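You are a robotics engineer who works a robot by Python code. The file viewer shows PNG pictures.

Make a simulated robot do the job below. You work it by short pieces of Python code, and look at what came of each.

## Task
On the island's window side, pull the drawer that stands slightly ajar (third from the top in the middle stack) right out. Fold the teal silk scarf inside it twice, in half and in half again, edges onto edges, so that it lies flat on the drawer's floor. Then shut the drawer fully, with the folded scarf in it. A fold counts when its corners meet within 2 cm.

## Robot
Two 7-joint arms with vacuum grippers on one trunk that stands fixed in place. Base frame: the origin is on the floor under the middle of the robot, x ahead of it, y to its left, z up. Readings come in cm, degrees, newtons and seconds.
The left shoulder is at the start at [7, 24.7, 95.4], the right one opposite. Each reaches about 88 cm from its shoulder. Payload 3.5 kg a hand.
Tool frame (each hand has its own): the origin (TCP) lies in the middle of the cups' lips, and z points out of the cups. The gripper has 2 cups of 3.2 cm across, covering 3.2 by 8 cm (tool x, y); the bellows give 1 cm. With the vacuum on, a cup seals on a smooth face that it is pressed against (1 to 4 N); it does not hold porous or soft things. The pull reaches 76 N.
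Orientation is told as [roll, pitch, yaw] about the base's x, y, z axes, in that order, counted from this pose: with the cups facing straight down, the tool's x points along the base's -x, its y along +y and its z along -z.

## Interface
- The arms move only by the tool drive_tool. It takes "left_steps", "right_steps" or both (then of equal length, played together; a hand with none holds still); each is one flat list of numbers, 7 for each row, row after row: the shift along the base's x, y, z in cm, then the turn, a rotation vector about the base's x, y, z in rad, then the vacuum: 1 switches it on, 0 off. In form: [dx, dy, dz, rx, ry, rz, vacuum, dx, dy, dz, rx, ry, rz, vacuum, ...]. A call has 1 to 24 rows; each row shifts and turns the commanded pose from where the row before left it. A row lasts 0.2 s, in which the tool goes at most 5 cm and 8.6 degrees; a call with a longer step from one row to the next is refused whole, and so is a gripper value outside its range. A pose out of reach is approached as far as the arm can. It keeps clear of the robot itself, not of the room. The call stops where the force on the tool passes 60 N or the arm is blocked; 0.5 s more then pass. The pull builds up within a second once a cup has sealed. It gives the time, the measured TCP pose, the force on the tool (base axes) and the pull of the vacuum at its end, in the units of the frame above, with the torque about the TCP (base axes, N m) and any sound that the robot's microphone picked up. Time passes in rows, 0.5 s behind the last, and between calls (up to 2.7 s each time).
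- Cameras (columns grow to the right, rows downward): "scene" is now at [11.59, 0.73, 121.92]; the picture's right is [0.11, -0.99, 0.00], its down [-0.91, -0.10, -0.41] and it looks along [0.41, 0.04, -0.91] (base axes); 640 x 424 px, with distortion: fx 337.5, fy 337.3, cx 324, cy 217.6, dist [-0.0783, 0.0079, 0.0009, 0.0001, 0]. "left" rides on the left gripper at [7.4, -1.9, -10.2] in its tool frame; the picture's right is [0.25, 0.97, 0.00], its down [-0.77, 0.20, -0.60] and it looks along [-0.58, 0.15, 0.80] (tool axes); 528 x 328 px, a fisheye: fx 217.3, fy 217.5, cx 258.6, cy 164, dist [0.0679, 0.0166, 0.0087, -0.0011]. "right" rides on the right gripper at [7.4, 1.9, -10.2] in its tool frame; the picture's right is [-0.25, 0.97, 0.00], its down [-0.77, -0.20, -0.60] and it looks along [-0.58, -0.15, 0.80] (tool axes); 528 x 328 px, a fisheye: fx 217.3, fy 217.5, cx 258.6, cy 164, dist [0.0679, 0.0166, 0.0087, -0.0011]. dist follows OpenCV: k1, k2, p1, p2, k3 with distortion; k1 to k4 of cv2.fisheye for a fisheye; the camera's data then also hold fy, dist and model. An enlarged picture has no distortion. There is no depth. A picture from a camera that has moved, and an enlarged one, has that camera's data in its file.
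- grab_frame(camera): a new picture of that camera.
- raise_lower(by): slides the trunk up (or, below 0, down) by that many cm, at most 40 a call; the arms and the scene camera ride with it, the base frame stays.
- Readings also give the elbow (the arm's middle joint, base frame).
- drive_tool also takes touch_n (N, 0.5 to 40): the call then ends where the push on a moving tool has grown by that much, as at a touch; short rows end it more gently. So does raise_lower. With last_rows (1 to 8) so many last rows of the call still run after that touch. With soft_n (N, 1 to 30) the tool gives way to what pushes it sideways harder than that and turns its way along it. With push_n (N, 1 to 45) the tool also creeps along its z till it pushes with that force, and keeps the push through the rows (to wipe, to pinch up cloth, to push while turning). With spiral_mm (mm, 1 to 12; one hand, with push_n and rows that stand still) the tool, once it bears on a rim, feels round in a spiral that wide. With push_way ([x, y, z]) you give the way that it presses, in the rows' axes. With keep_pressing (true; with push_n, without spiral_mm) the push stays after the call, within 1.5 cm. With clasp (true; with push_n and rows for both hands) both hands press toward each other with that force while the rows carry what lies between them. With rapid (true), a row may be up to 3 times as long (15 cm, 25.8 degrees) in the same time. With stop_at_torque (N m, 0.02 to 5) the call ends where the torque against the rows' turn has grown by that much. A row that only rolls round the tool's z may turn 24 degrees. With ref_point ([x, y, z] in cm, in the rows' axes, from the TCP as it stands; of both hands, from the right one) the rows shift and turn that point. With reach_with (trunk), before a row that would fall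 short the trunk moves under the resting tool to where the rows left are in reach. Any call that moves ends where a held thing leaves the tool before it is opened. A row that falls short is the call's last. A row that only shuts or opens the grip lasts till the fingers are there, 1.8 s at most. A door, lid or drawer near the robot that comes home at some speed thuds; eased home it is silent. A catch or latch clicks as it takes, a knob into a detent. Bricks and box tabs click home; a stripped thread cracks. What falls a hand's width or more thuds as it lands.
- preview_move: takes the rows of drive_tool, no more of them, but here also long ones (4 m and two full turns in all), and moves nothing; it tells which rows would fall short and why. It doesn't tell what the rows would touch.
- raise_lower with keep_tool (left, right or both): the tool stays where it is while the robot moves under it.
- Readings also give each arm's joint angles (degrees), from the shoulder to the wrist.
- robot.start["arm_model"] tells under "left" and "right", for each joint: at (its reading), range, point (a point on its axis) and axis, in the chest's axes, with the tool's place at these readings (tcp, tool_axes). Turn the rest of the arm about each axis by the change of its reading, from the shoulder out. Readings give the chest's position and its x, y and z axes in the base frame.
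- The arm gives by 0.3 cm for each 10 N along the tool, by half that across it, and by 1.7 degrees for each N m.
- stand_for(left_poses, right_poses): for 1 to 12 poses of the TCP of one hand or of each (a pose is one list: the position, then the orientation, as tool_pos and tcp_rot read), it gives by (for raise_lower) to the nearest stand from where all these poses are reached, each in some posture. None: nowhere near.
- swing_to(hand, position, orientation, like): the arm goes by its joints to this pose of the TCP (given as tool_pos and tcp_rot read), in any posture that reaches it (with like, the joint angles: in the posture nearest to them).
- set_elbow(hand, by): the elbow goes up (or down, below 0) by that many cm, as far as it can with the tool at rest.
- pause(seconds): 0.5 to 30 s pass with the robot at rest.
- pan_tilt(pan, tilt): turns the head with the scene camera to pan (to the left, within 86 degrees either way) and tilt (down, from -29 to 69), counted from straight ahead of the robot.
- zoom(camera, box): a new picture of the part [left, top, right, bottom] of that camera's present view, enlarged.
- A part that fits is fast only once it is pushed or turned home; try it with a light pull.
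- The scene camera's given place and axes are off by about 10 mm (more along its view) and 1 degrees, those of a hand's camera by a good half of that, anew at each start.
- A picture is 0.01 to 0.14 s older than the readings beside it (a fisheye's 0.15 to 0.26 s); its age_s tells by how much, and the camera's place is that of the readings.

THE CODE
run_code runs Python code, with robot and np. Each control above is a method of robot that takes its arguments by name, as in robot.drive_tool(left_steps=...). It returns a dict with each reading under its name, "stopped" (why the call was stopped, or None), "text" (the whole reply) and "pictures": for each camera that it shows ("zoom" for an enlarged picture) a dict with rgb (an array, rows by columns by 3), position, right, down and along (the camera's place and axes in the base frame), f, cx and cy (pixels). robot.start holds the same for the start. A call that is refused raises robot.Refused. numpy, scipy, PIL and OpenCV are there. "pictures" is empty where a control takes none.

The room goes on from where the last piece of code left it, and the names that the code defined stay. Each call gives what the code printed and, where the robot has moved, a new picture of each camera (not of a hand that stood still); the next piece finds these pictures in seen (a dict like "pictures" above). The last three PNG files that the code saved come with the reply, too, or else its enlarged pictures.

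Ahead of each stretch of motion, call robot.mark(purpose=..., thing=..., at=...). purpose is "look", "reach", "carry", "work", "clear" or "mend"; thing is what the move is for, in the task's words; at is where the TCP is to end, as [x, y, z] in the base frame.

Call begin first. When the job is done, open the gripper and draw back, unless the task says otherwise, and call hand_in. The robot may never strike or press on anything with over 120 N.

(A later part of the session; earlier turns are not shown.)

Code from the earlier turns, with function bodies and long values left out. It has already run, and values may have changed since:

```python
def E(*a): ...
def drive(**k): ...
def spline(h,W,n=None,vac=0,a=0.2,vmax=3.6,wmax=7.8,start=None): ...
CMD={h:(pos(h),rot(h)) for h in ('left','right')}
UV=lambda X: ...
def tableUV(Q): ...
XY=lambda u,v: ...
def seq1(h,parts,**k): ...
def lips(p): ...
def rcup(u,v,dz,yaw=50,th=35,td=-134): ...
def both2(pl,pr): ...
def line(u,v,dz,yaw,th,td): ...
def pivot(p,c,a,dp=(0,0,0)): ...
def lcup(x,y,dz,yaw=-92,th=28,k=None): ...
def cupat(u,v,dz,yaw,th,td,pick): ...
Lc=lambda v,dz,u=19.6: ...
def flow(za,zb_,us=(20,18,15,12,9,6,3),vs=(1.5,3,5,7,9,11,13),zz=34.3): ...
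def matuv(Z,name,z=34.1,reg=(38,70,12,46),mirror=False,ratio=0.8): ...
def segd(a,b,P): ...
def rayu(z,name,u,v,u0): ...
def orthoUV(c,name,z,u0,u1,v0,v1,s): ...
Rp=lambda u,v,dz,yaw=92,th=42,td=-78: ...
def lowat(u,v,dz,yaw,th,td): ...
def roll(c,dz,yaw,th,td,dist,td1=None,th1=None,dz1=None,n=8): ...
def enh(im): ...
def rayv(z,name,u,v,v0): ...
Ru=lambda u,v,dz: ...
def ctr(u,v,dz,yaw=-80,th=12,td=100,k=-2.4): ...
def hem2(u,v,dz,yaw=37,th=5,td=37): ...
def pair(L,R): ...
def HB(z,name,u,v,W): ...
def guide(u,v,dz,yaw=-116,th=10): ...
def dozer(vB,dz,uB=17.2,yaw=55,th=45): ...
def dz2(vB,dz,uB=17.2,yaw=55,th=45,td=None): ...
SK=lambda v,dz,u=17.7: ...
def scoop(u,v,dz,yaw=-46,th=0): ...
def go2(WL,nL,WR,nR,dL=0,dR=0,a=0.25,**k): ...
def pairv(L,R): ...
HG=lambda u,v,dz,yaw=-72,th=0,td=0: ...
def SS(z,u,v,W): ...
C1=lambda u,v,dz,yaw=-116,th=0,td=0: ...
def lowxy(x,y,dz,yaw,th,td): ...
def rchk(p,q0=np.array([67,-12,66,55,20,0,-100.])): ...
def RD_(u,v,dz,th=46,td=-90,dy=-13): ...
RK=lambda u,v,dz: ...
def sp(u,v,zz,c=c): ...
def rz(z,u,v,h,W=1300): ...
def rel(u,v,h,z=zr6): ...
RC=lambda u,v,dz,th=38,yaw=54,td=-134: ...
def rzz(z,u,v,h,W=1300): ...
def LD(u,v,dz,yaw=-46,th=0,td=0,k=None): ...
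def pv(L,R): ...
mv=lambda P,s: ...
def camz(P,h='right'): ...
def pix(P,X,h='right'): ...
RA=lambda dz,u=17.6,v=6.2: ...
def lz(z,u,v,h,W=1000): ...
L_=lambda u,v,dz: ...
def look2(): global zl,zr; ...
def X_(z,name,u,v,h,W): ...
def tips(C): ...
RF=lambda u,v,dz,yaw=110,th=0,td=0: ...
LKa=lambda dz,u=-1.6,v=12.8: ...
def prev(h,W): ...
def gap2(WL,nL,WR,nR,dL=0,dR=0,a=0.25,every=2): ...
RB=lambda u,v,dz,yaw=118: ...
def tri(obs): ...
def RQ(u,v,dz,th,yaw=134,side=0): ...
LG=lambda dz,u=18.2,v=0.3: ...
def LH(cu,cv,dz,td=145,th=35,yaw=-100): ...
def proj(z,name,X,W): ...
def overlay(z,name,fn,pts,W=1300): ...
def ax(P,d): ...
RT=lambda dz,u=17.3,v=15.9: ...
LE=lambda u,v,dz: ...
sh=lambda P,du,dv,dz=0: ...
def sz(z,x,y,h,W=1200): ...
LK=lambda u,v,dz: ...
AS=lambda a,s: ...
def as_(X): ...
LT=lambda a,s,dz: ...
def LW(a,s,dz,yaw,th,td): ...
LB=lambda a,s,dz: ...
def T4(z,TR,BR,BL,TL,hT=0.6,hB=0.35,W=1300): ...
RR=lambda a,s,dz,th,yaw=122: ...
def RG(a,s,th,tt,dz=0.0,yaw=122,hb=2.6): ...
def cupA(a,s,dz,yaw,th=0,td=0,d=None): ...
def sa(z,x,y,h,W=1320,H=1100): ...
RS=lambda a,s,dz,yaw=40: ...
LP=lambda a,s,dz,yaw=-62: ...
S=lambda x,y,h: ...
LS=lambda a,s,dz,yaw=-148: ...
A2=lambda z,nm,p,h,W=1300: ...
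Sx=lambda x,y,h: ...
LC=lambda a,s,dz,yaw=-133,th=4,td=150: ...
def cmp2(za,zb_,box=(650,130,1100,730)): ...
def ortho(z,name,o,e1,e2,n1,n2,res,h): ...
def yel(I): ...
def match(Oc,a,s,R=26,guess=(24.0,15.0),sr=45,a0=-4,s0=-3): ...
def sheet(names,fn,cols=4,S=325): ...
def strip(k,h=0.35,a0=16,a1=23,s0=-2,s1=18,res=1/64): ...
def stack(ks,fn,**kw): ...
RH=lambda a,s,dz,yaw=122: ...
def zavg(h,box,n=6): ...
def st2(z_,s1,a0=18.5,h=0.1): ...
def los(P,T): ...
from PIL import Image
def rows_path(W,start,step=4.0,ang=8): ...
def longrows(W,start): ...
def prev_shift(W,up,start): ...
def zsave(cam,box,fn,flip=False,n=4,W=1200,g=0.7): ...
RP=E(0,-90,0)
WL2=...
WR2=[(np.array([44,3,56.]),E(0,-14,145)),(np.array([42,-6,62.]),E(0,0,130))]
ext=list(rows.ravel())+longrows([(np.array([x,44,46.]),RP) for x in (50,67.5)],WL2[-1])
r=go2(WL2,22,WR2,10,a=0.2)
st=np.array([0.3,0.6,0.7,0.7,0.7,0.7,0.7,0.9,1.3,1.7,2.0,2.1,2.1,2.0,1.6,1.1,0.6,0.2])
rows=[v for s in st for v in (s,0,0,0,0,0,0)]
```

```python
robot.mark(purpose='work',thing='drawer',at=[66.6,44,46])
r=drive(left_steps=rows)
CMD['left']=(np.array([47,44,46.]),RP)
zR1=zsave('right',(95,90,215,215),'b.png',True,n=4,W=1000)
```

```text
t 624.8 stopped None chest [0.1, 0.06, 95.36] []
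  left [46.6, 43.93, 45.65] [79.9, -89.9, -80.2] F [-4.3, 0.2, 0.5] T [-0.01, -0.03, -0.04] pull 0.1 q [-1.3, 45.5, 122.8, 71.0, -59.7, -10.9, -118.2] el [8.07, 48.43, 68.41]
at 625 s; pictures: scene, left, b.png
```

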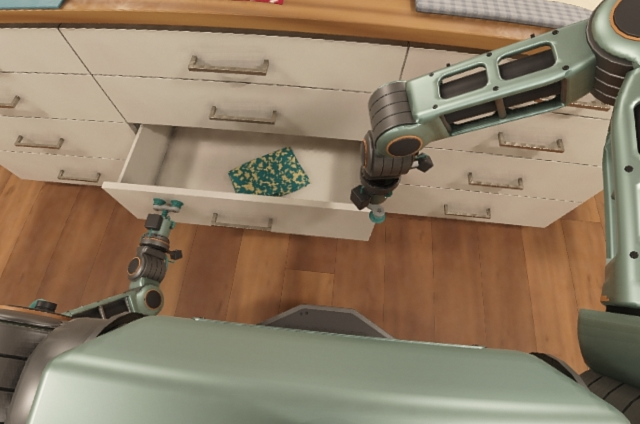

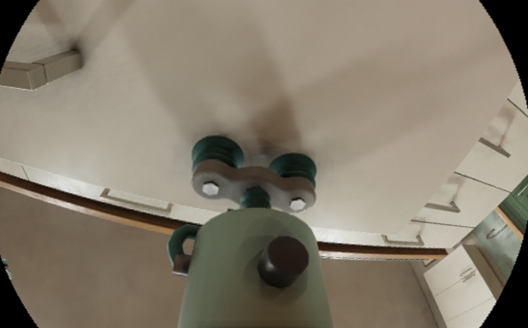

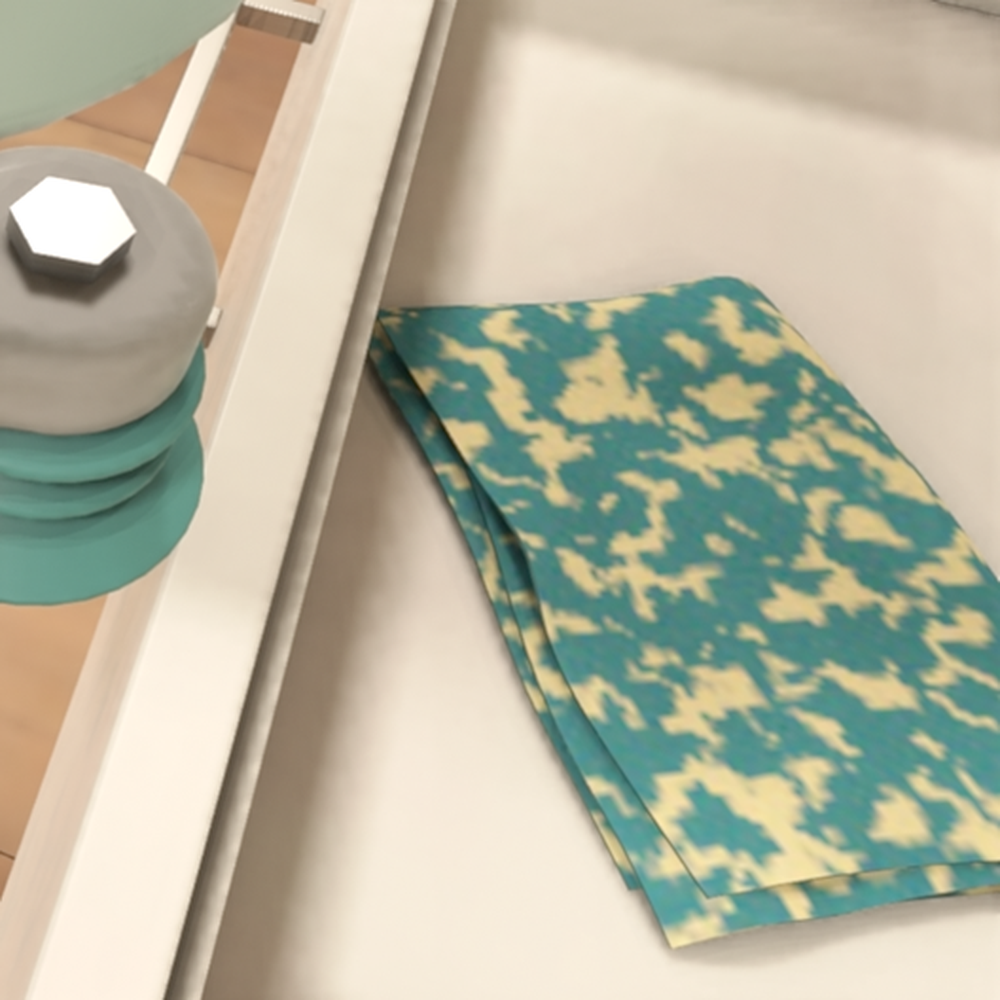

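```python
zR2=zsave('right',(110,80,160,130),'b.png',True,n=6,W=1000)
zS2=zsave('scene',(220,140,320,205),'a.png')
print(AS(0,0),AS(0,15),AS(20,15),AS(20,0))
st=np.array([0.3,0.8,1.3,1.8,2.1,2.1,2.1,1.9,1.6,1.2,0.8,0.5]); print(st.sum()+47)
rows2=[v for s in st for v in (s,0,0,0,0,0,0)]
print(robot.preview_move(left_steps=rows2+[4.5,0,0,0,0,0,0])['text'])
```

```text
(np.float64(0.0), np.float64(0.0)) (np.float64(-2.9994001799400216), np.float64(14.697060881706104)) (np.float64(16.596680995668116), np.float64(18.696261121626133)) (np.float64(19.596081175608138), np.float64(3.999200239920029))
63.5
every row is in reach
at 625 s; pictures: scene, b.png, a.png
```

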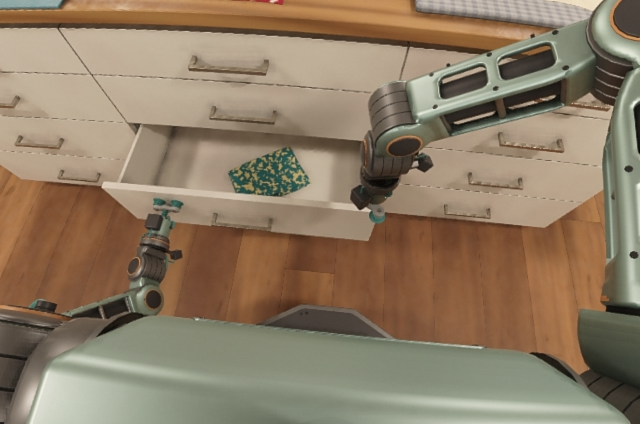

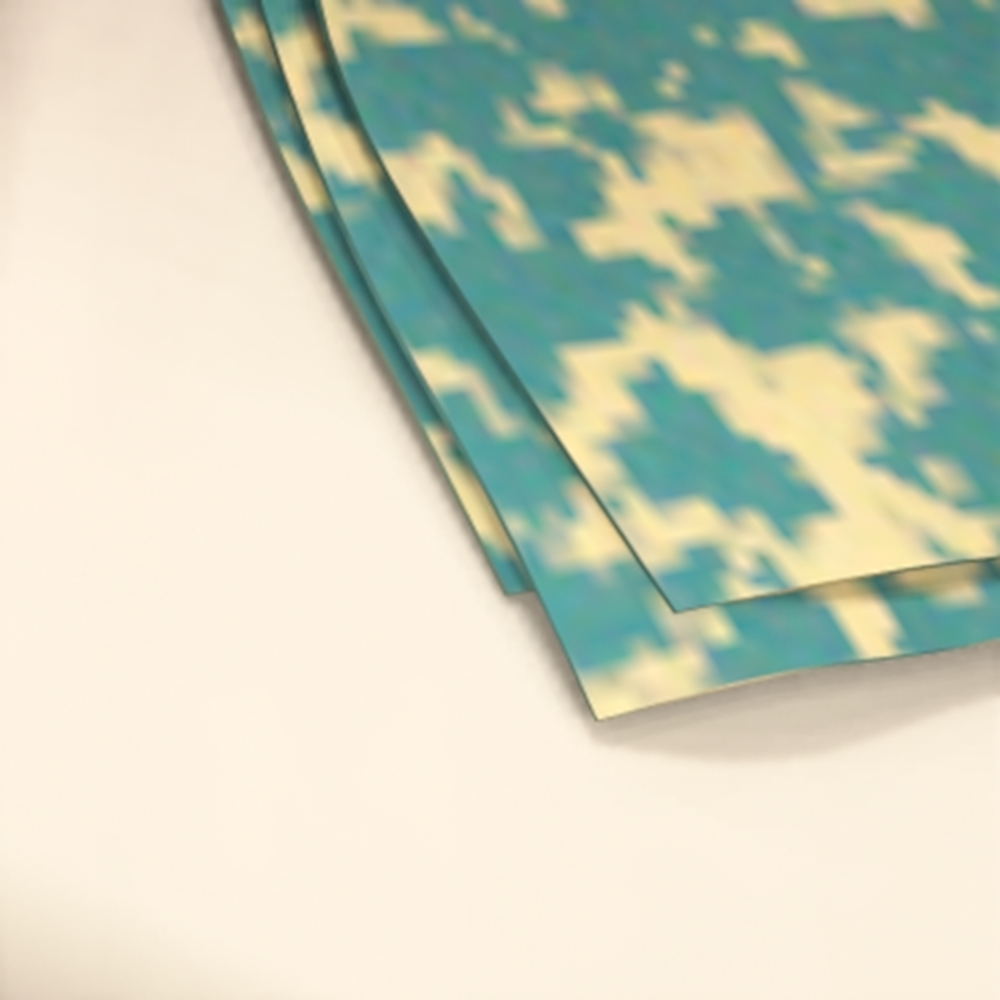

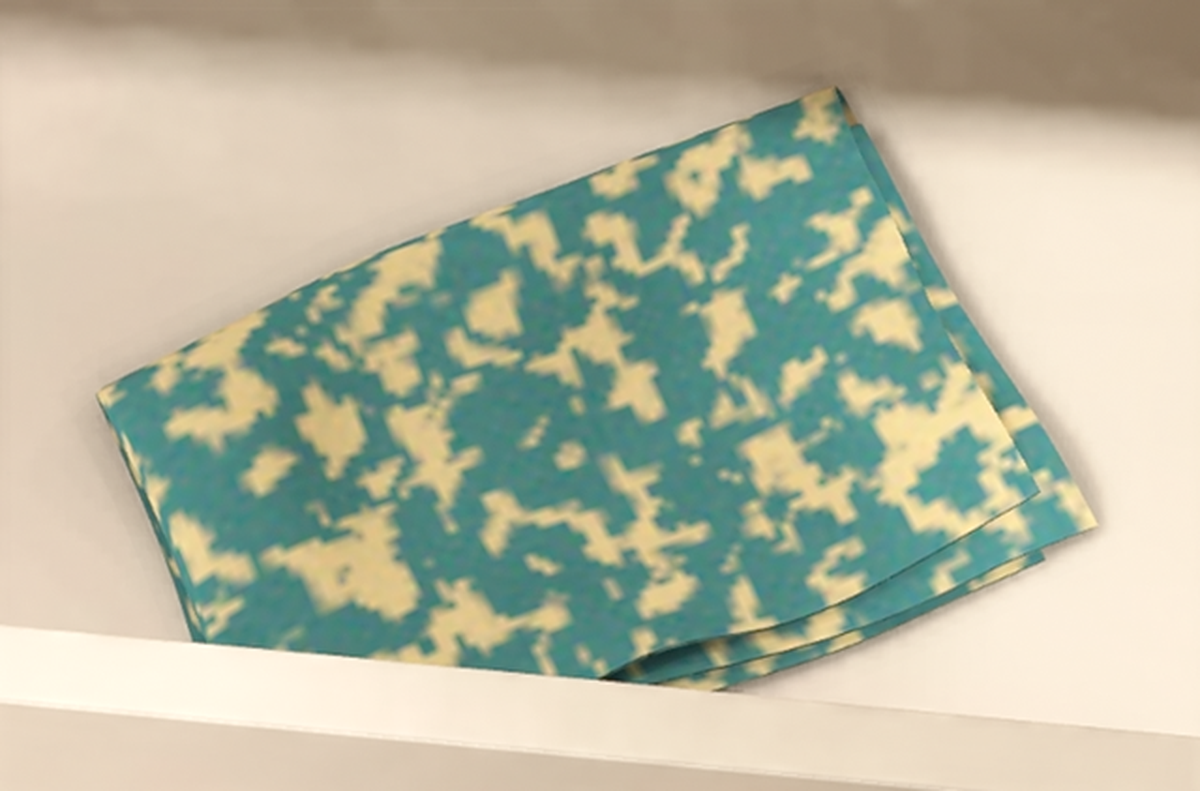

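```python
robot.mark(purpose='work',thing='drawer',at=[66.8,44,46])
r=drive(left_steps=rows2)
r=drive(left_steps=[0.4,0,0,0,0,0,0]*7+[0.25,0,0,0,0,0,0]*10,touch_n=8)
print(r['text'])
```

```text
t 627.6 stopped None chest [0.11, 0.06, 95.41] []
  left [63.4, 44.04, 45.9] [50.4, -89.9, -50.6] F [-3.0, -1.1, 0.2] T [0.01, -0.04, 0.02] pull 0.0 q [21.8, 31.5, 123.7, 41.2, -44.1, -17.7, -113.1] el [20.23, 41.11, 66.48]
t 631.1 stopped stopped in row 15 (left hand): the force on the tool changed by as much as was asked; the commanded pose now lies on the row's line, as far along as the tool got chest [-0.05, 0.04, 95.53] [('heard', 'thud')]
  left [67.42, 44.12, 45.66] [43.5, -89.8, -43.6] F [-5.2, 0.8, -0.7] T [0.03, -0.01, 0.0] pull 0.1 q [29.8, 21.7, 130.9, 20.9, -37.9, -29.8, -115.0] el [25.57, 35.81, 67.12]
time_s: 631.1
left_tool_pos: [67.42, 44.12, 45.66]
left_tcp_rot: [43.5, -89.8, -43.6]
left_force: [-5.2, 0.8, -0.7]
left_ft_torque: [0.03, -0.01, 0.0]
left_pull: 0.1
left_joint angles: [29.8, 21.7, 130.9, 20.9, -37.9, -29.8, -115.0]
left_elbow: [25.57, 35.81, 67.12]
right_tool_pos: [42.01, -6.32, 61.92]
right_tcp_rot: [0.1, -0.2, 129.8]
right_force: [0.3, 0.5, -0.4]
right_ft_torque: [-0.01, 0.03, 0.01]
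right_pull: 0.0
right_joint angles: [105.3, 8.9, 55.6, 113.1, 54.9, -2.4, -119.6]
right_elbow: [41.85, -27.78, 103.0]
left joints allow a turn about the tool's z of: [60.0, -300.0]
trunk travel left (down, up): [-45.1, 38.9]
chest position: [-0.05, 0.04, 95.53]
chest axes: [[1.0, 0.0, 0.0], [0.0, 1.0, -0.0002], [0.0, 0.0002, 1.0]]
head pan, tilt: [6.2, 65.6]
heard: thud
stopped in row 15 (left hand): the force on the tool changed by as much as was asked; the commanded pose now lies on the row's line, as far along as the tool got
at 631 s; pictures: scene, left
```

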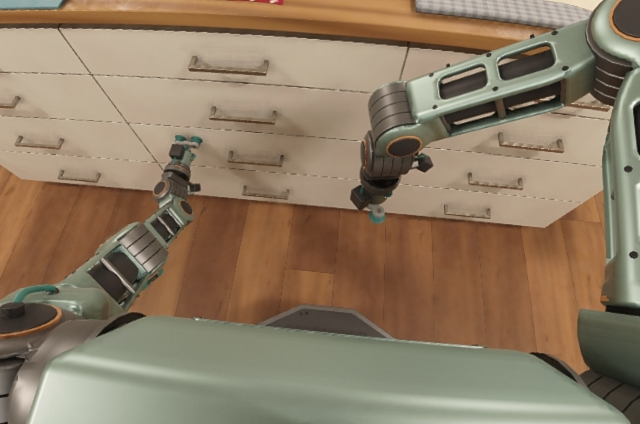

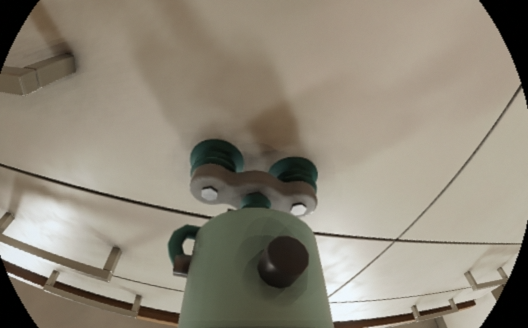

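```python
z1=zsave('scene',(110,95,400,230),'a.png',n=3,W=1400,g=0.9)
z2=zsave('right',(0,60,230,300),'b.png',True,n=3,W=1000)
f=robot.grab_frame(camera='right'); Image.fromarray(f['pictures']['right']['rgb']).resize((1056,656)).save('c.png')
```

```text
at 631 s; pictures: a.png, b.png, c.png
```

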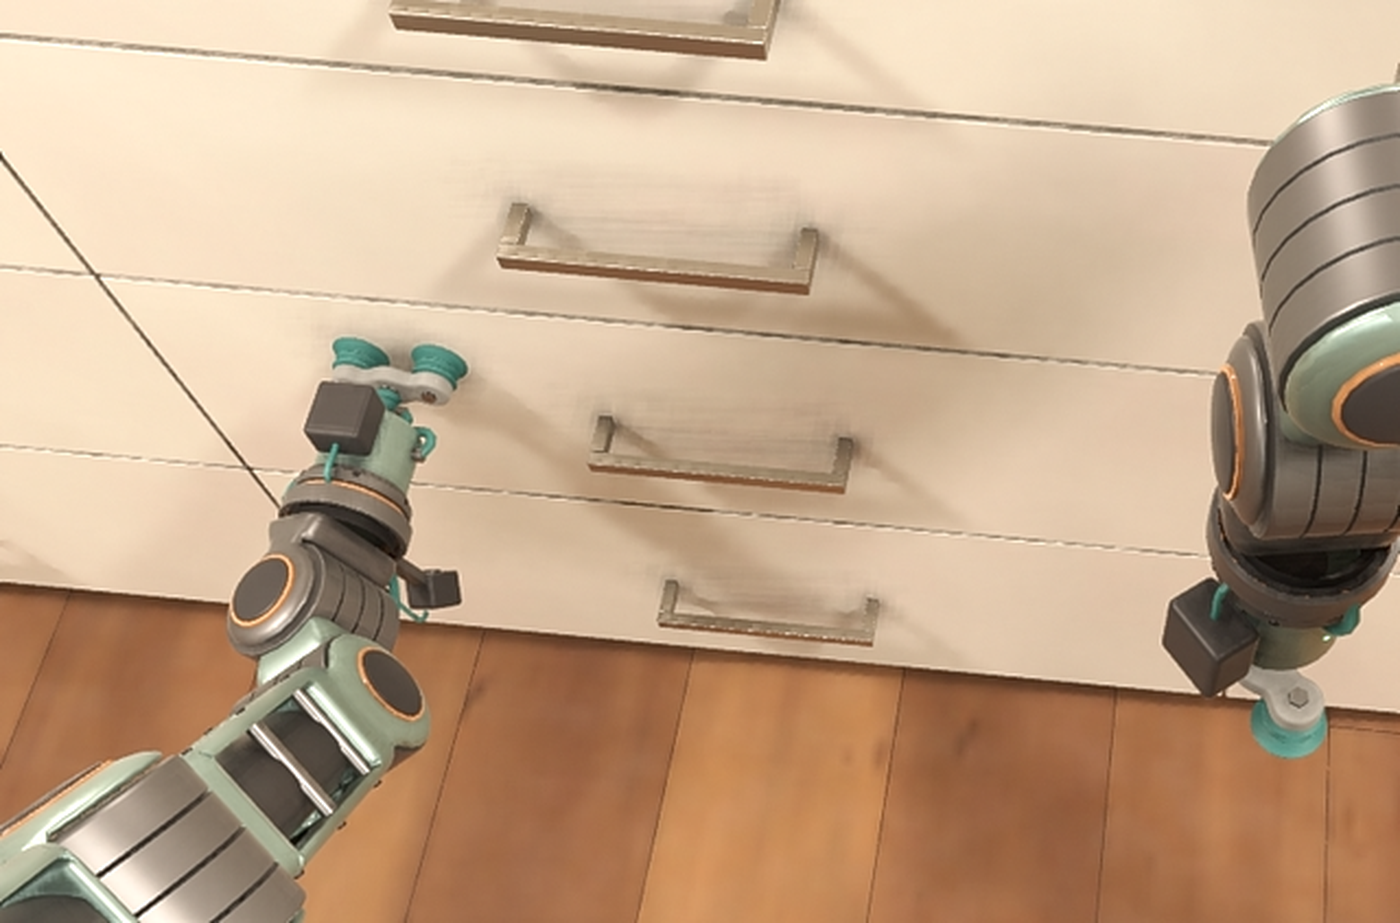

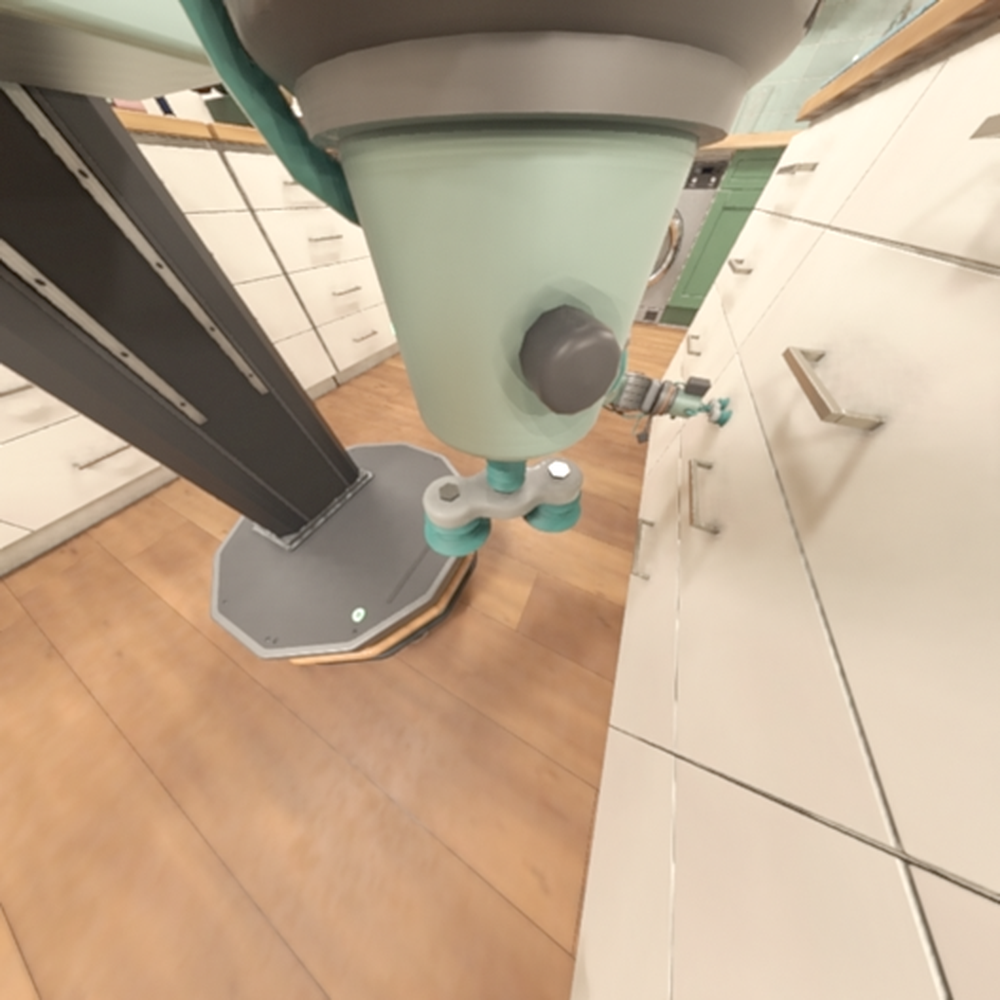

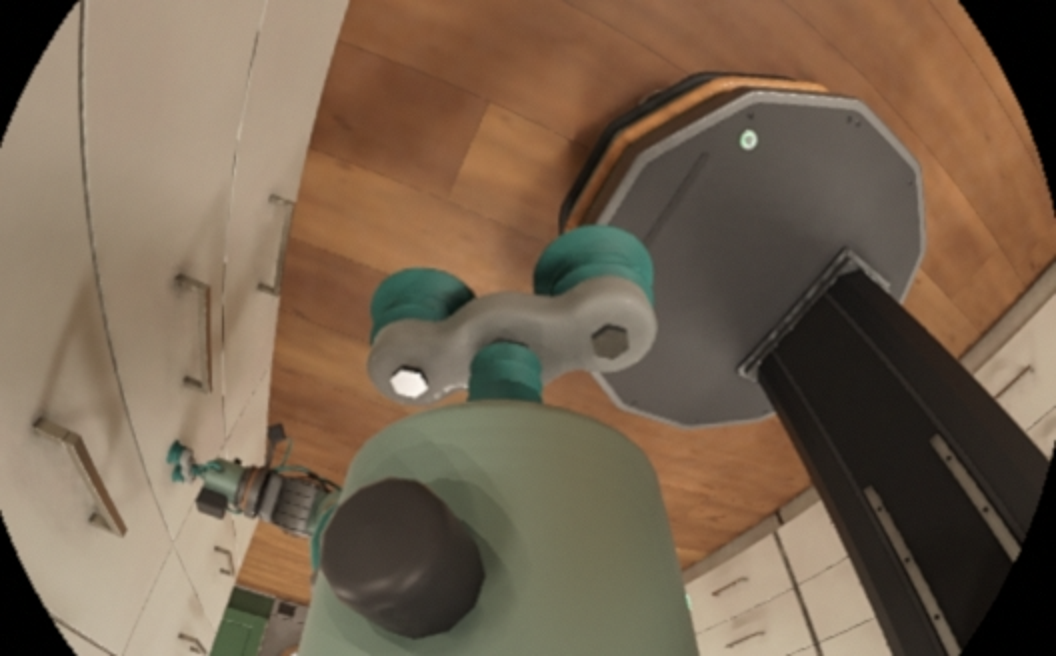

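```python
robot.mark(purpose='mend',thing='drawer',at=[47,44,46])
r=drive(left_steps=[0,0,0,0,0,0,1]*4)
if r['left_pull']>20:
    st=np.array([0.15,0.25,0.3,0.35,0.4,0.4,0.4,0.4])
    r=drive(left_steps=[v for s in st for v in (-s,0,0,0,0,0,1)])
```

```text
t 632.8 stopped None chest [-0.06, 0.04, 95.54] []
  left [67.39, 44.12, 45.67] [34.6, -89.8, -34.6] F [-3.8, -0.2, 0.5] T [-0.02, -0.08, -0.03] pull 75.8 q [29.8, 21.8, 130.8, 21.1, -38.0, -29.6, -114.9] el [25.57, 35.81, 67.12]
t 634.7 stopped None chest [0.18, 0.08, 95.53] []
  left [64.87, 44.06, 45.73] [27.0, -89.8, -27.0] F [1.7, 4.1, -2.4] T [-0.02, -0.14, -0.02] pull 75.3 q [24.4, 28.5, 124.7, 35.1, -42.7, -20.3, -112.8] el [21.87, 39.54, 66.41]
at 635 s; pictures: scene, left
```

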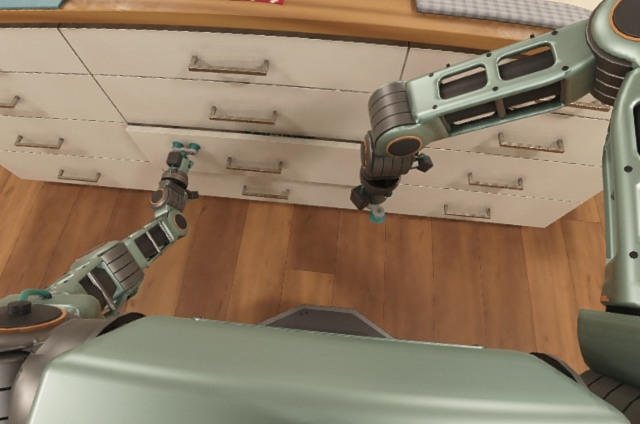

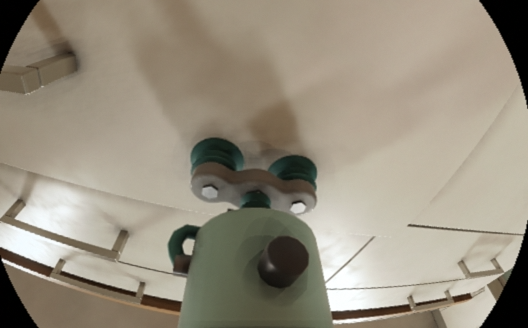

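```python
st=np.array([0.3,0.8,1.3,1.8,2.1,2.2,2.2,2.1,1.8,1.5,1.0,0.6,0.3]); print(st.sum())
r=drive(left_steps=[v for s in st for v in (-s,0,0,0,0,0,1)])
zR3=zsave('right',(110,80,160,130),'b.png',True,n=6,W=1000)
zS3=zsave('scene',(220,140,320,205),'a.png')
```

```text
18.000000000000004
t 637.6 stopped None chest [0.14, 0.06, 95.56] []
  left [47.02, 44.07, 45.63] [39.2, -89.9, -39.0] F [2.2, 8.0, -1.2] T [-0.05, -0.13, 0.09] pull 75.6 q [-0.1, 45.5, 120.9, 70.2, -60.9, -9.8, -117.4] el [8.48, 48.36, 68.6]
at 638 s; pictures: scene, left, b.png, a.png
```

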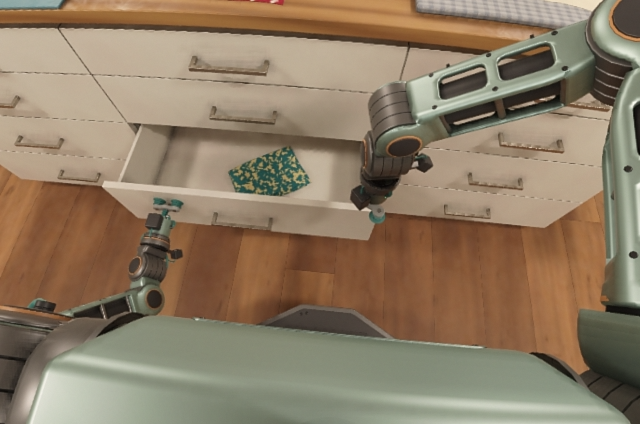

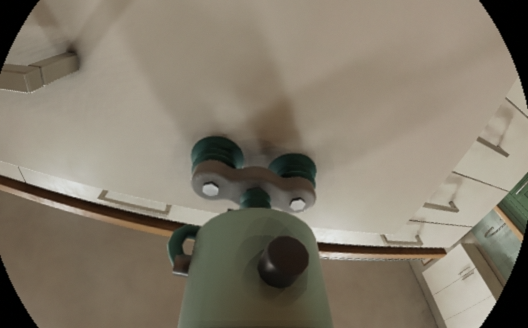

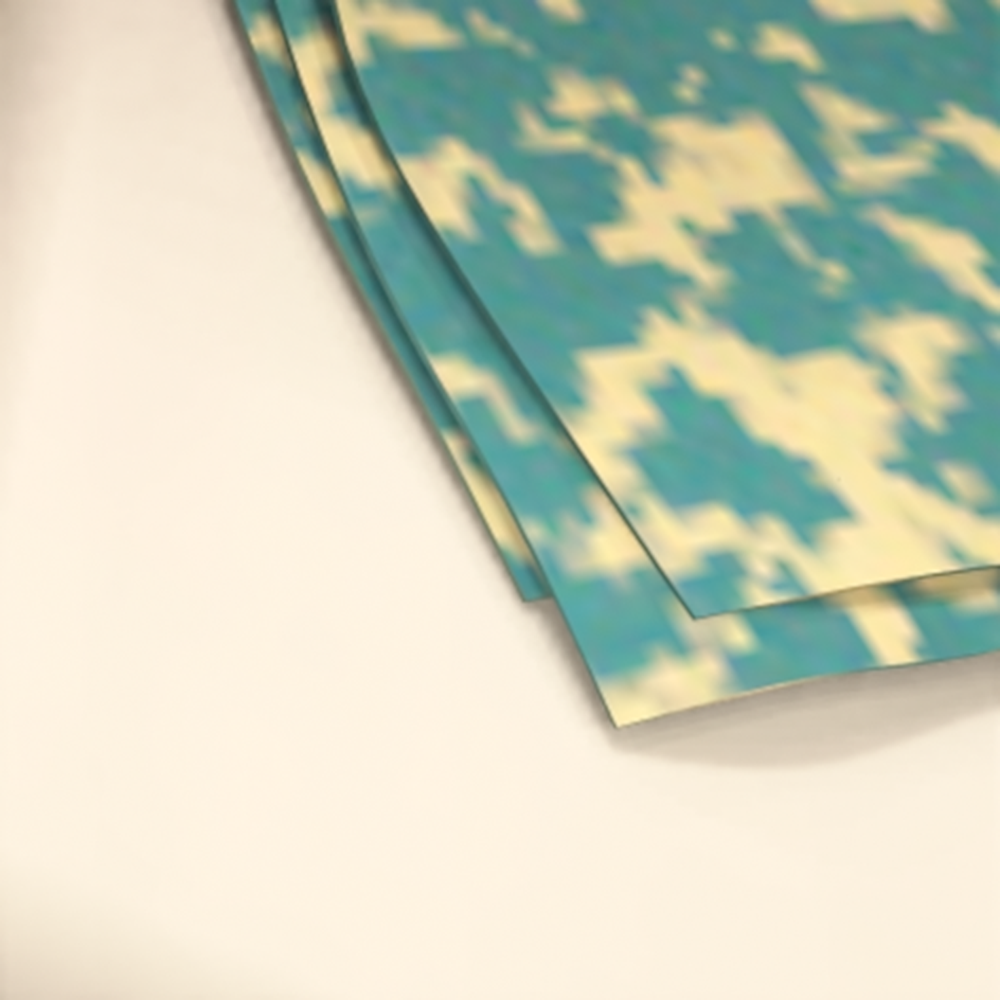

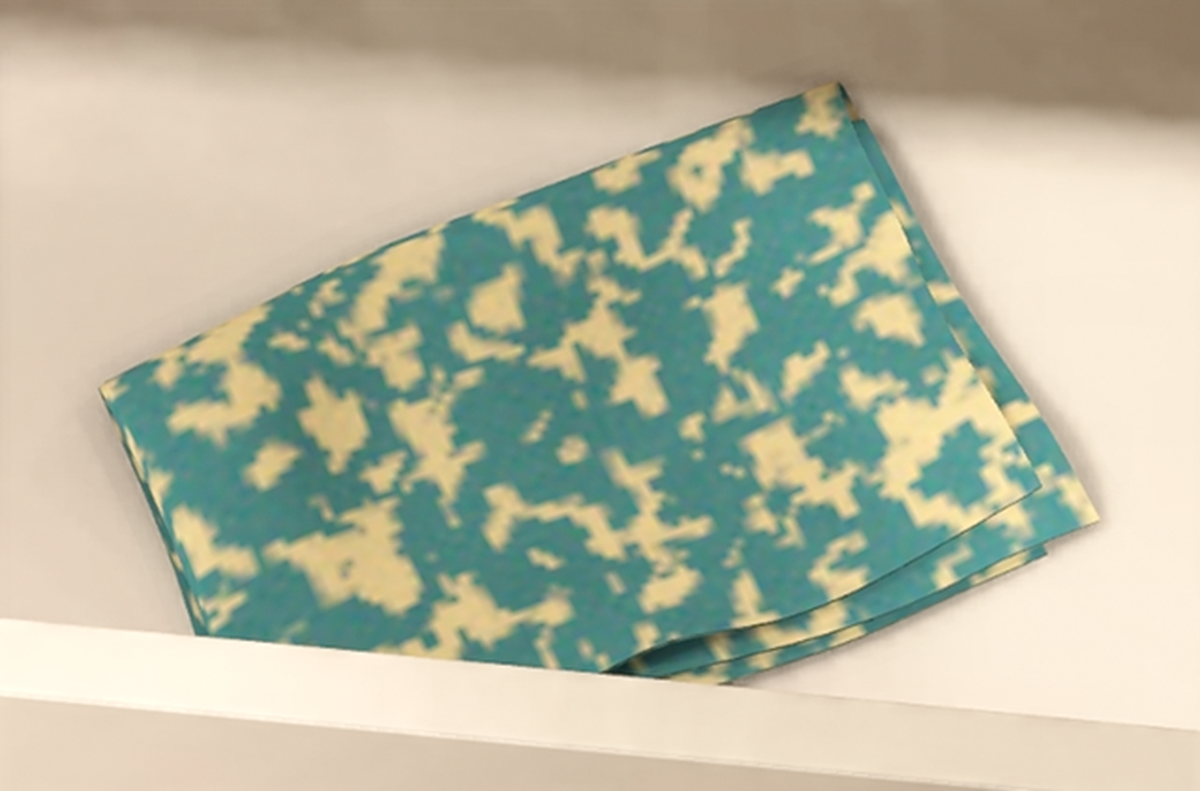

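```python
robot.mark(purpose='work',thing='drawer',at=[67.4,44,46])
st=np.array([0.3,0.8,1.3,1.8,2.1,2.2,2.2,2.1,1.8,1.5,1.0,0.7,0.5,0.3]); print(st.sum())
r=drive(left_steps=[v for s in st for v in (s,0,0,0,0,0,1)])
r=drive(left_steps=[0.2,0,0,0,0,0,1]*4+[0.12,0,0,0,0,0,1]*16,touch_n=8)
print(r['text'])
```

```text
18.6
t 640.8 stopped None chest [0.04, 0.09, 95.51] []
  left [65.29, 44.0, 45.51] [56.5, -89.9, -57.0] F [-3.5, 6.7, -0.6] T [-0.1, -0.15, -0.26] pull 75.6 q [25.9, 27.2, 123.2, 31.2, -43.5, -21.7, -110.5] el [22.98, 38.82, 66.43]
t 644.2 stopped stopped in row 15 (left hand): the force on the tool changed by as much as was asked; the commanded pose now lies on the row's line, as far along as the tool got chest [0.05, 0.06, 95.52] [('heard', 'thud')]
  left [67.08, 44.02, 45.56] [132.8, -89.9, -133.2] F [-0.6, 4.5, -0.1] T [0.02, -0.06, -0.03] pull 75.2 q [29.4, 22.3, 128.7, 21.6, -39.7, -28.8, -113.0] el [25.63, 35.96, 66.98]
time_s: 644.2
left_tool_pos: [67.08, 44.02, 45.56]
left_tcp_rot: [132.8, -89.9, -133.2]
left_force: [-0.6, 4.5, -0.1]
left_ft_torque: [0.02, -0.06, -0.03]
left_pull: 75.2
left_joint angles: [29.4, 22.3, 128.7, 21.6, -39.7, -28.8, -113.0]
left_elbow: [25.63, 35.96, 66.98]
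right_tool_pos: [42.0, -6.29, 61.75]
right_tcp_rot: [0.1, -0.2, 129.8]
right_force: [-0.5, 0.9, -0.4]
right_ft_torque: [0.02, 0.0, 0.01]
right_pull: 0.0
right_joint angles: [105.2, 8.8, 55.6, 113.1, 54.9, -2.3, -119.6]
right_elbow: [41.87, -27.7, 103.23]
left joints allow a turn about the tool's z of: [60.0, -300.0]
trunk travel left (down, up): [-45.1, 38.9]
chest position: [0.05, 0.06, 95.52]
chest axes: [[1.0, -0.0002, -0.0007], [0.0002, 1.0, -0.0006], [0.0007, 0.0006, 1.0]]
head pan, tilt: [6.2, 65.6]
heard: thud
stopped in row 15 (left hand): the force on the tool changed by as much as was asked; the commanded pose now lies on the row's line, as far along as the tool got
at 644 s; pictures: scene, left
```

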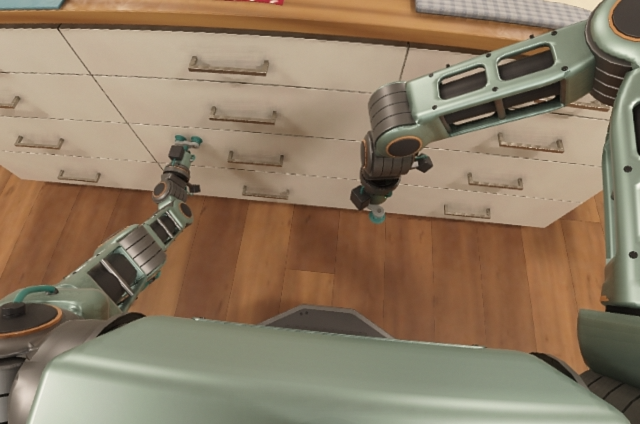

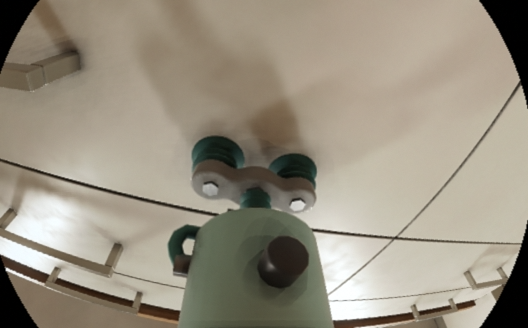

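```python
robot.mark(purpose='clear',thing='drawer',at=[55,44,47])
r=drive(left_steps=[0.15,0,0,0,0,0,0]*2+[0,0,0,0,0,0,0]*2)
if r['left_pull']<2:
    st=np.array([0.3,0.8,1.5,2.2,2.6,2.4,1.6,0.8,0.2])
    r=drive(left_steps=[v for s in st for v in (-s,0,s*0.1,0,0,0,0)])
z1b=zsave('scene',(110,95,400,230),'a.png',n=4,W=1400,g=0.9)
z1c=zsave('scene',(115,112,185,178),'b.png',n=4,W=1000,g=0.9)
```

```text
t 645.1 stopped None chest [0.07, -0.01, 95.57] []
  left [67.2, 44.08, 45.76] [155.1, -89.7, -155.1] F [-4.3, 1.3, 0.1] T [0.0, 0.02, -0.02] pull 0.1 q [29.7, 21.9, 129.1, 21.0, -39.7, -28.8, -113.2] el [25.46, 35.54, 66.79]
t 647.2 stopped None chest [0.1, -0.01, 95.55] []
  left [54.98, 43.89, 47.1] [68.8, -89.9, -68.8] F [-0.7, -0.2, -0.3] T [0.02, 0.0, 0.02] pull 0.1 q [11.0, 43.3, 118.0, 63.9, -54.3, -7.3, -115.0] el [13.84, 47.16, 68.41]
at 647 s; pictures: scene, left, a.png, b.png
```

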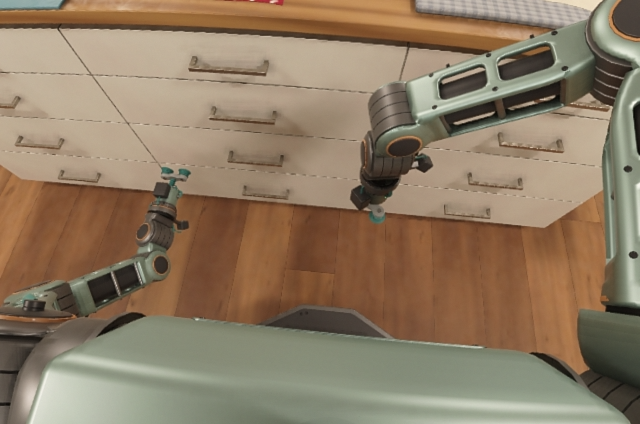

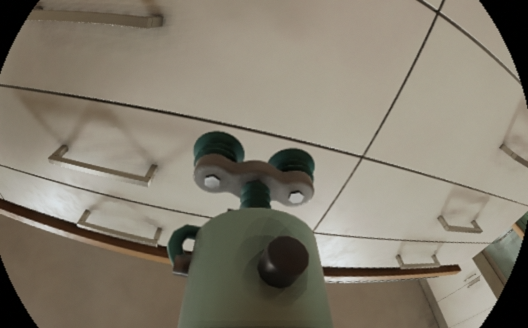

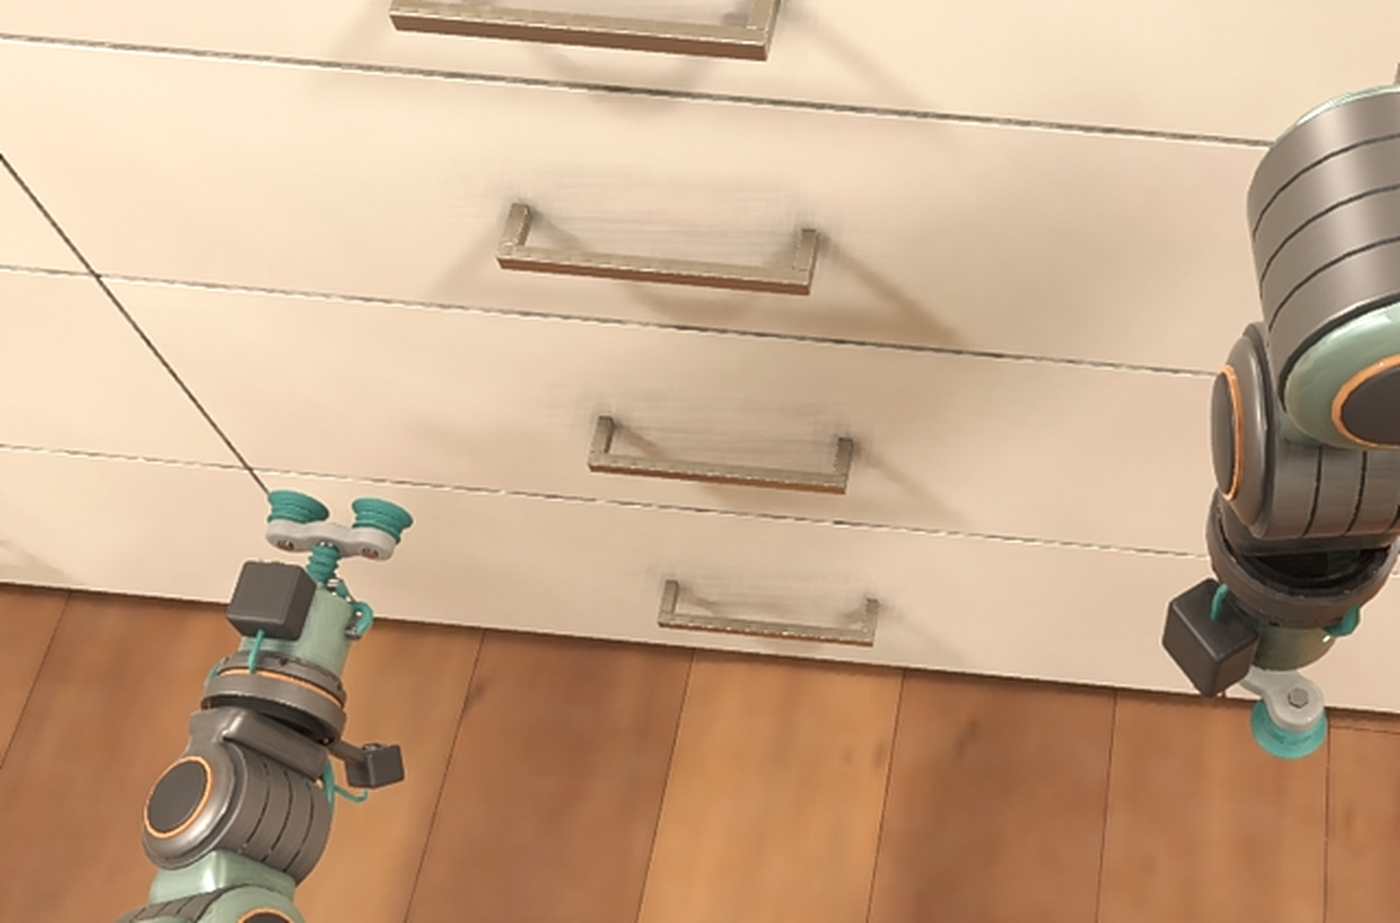

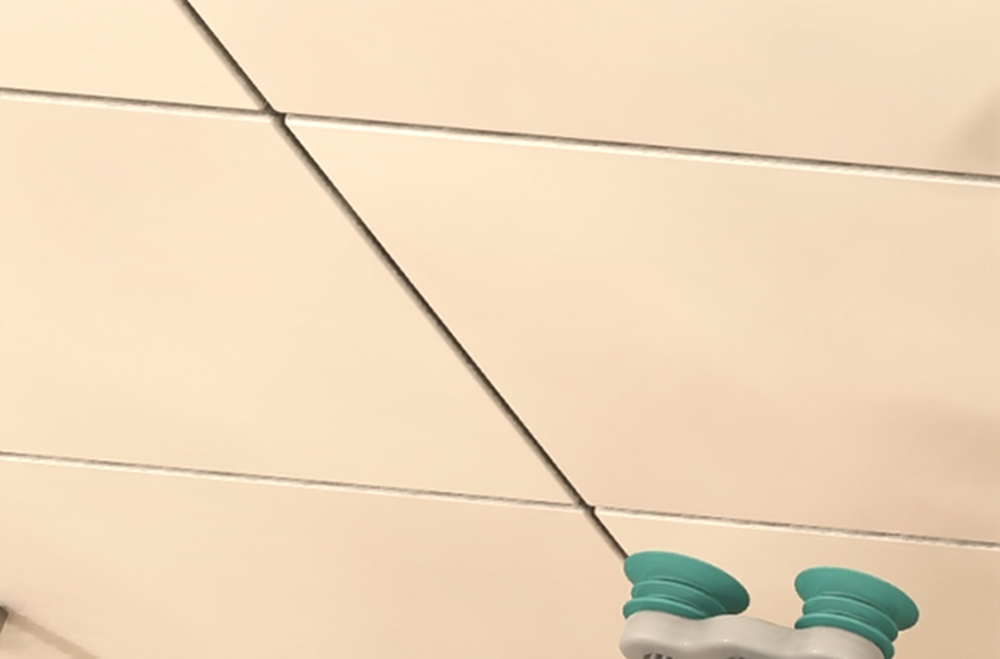

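Request:
hand_in()

```text
Handed in.
```

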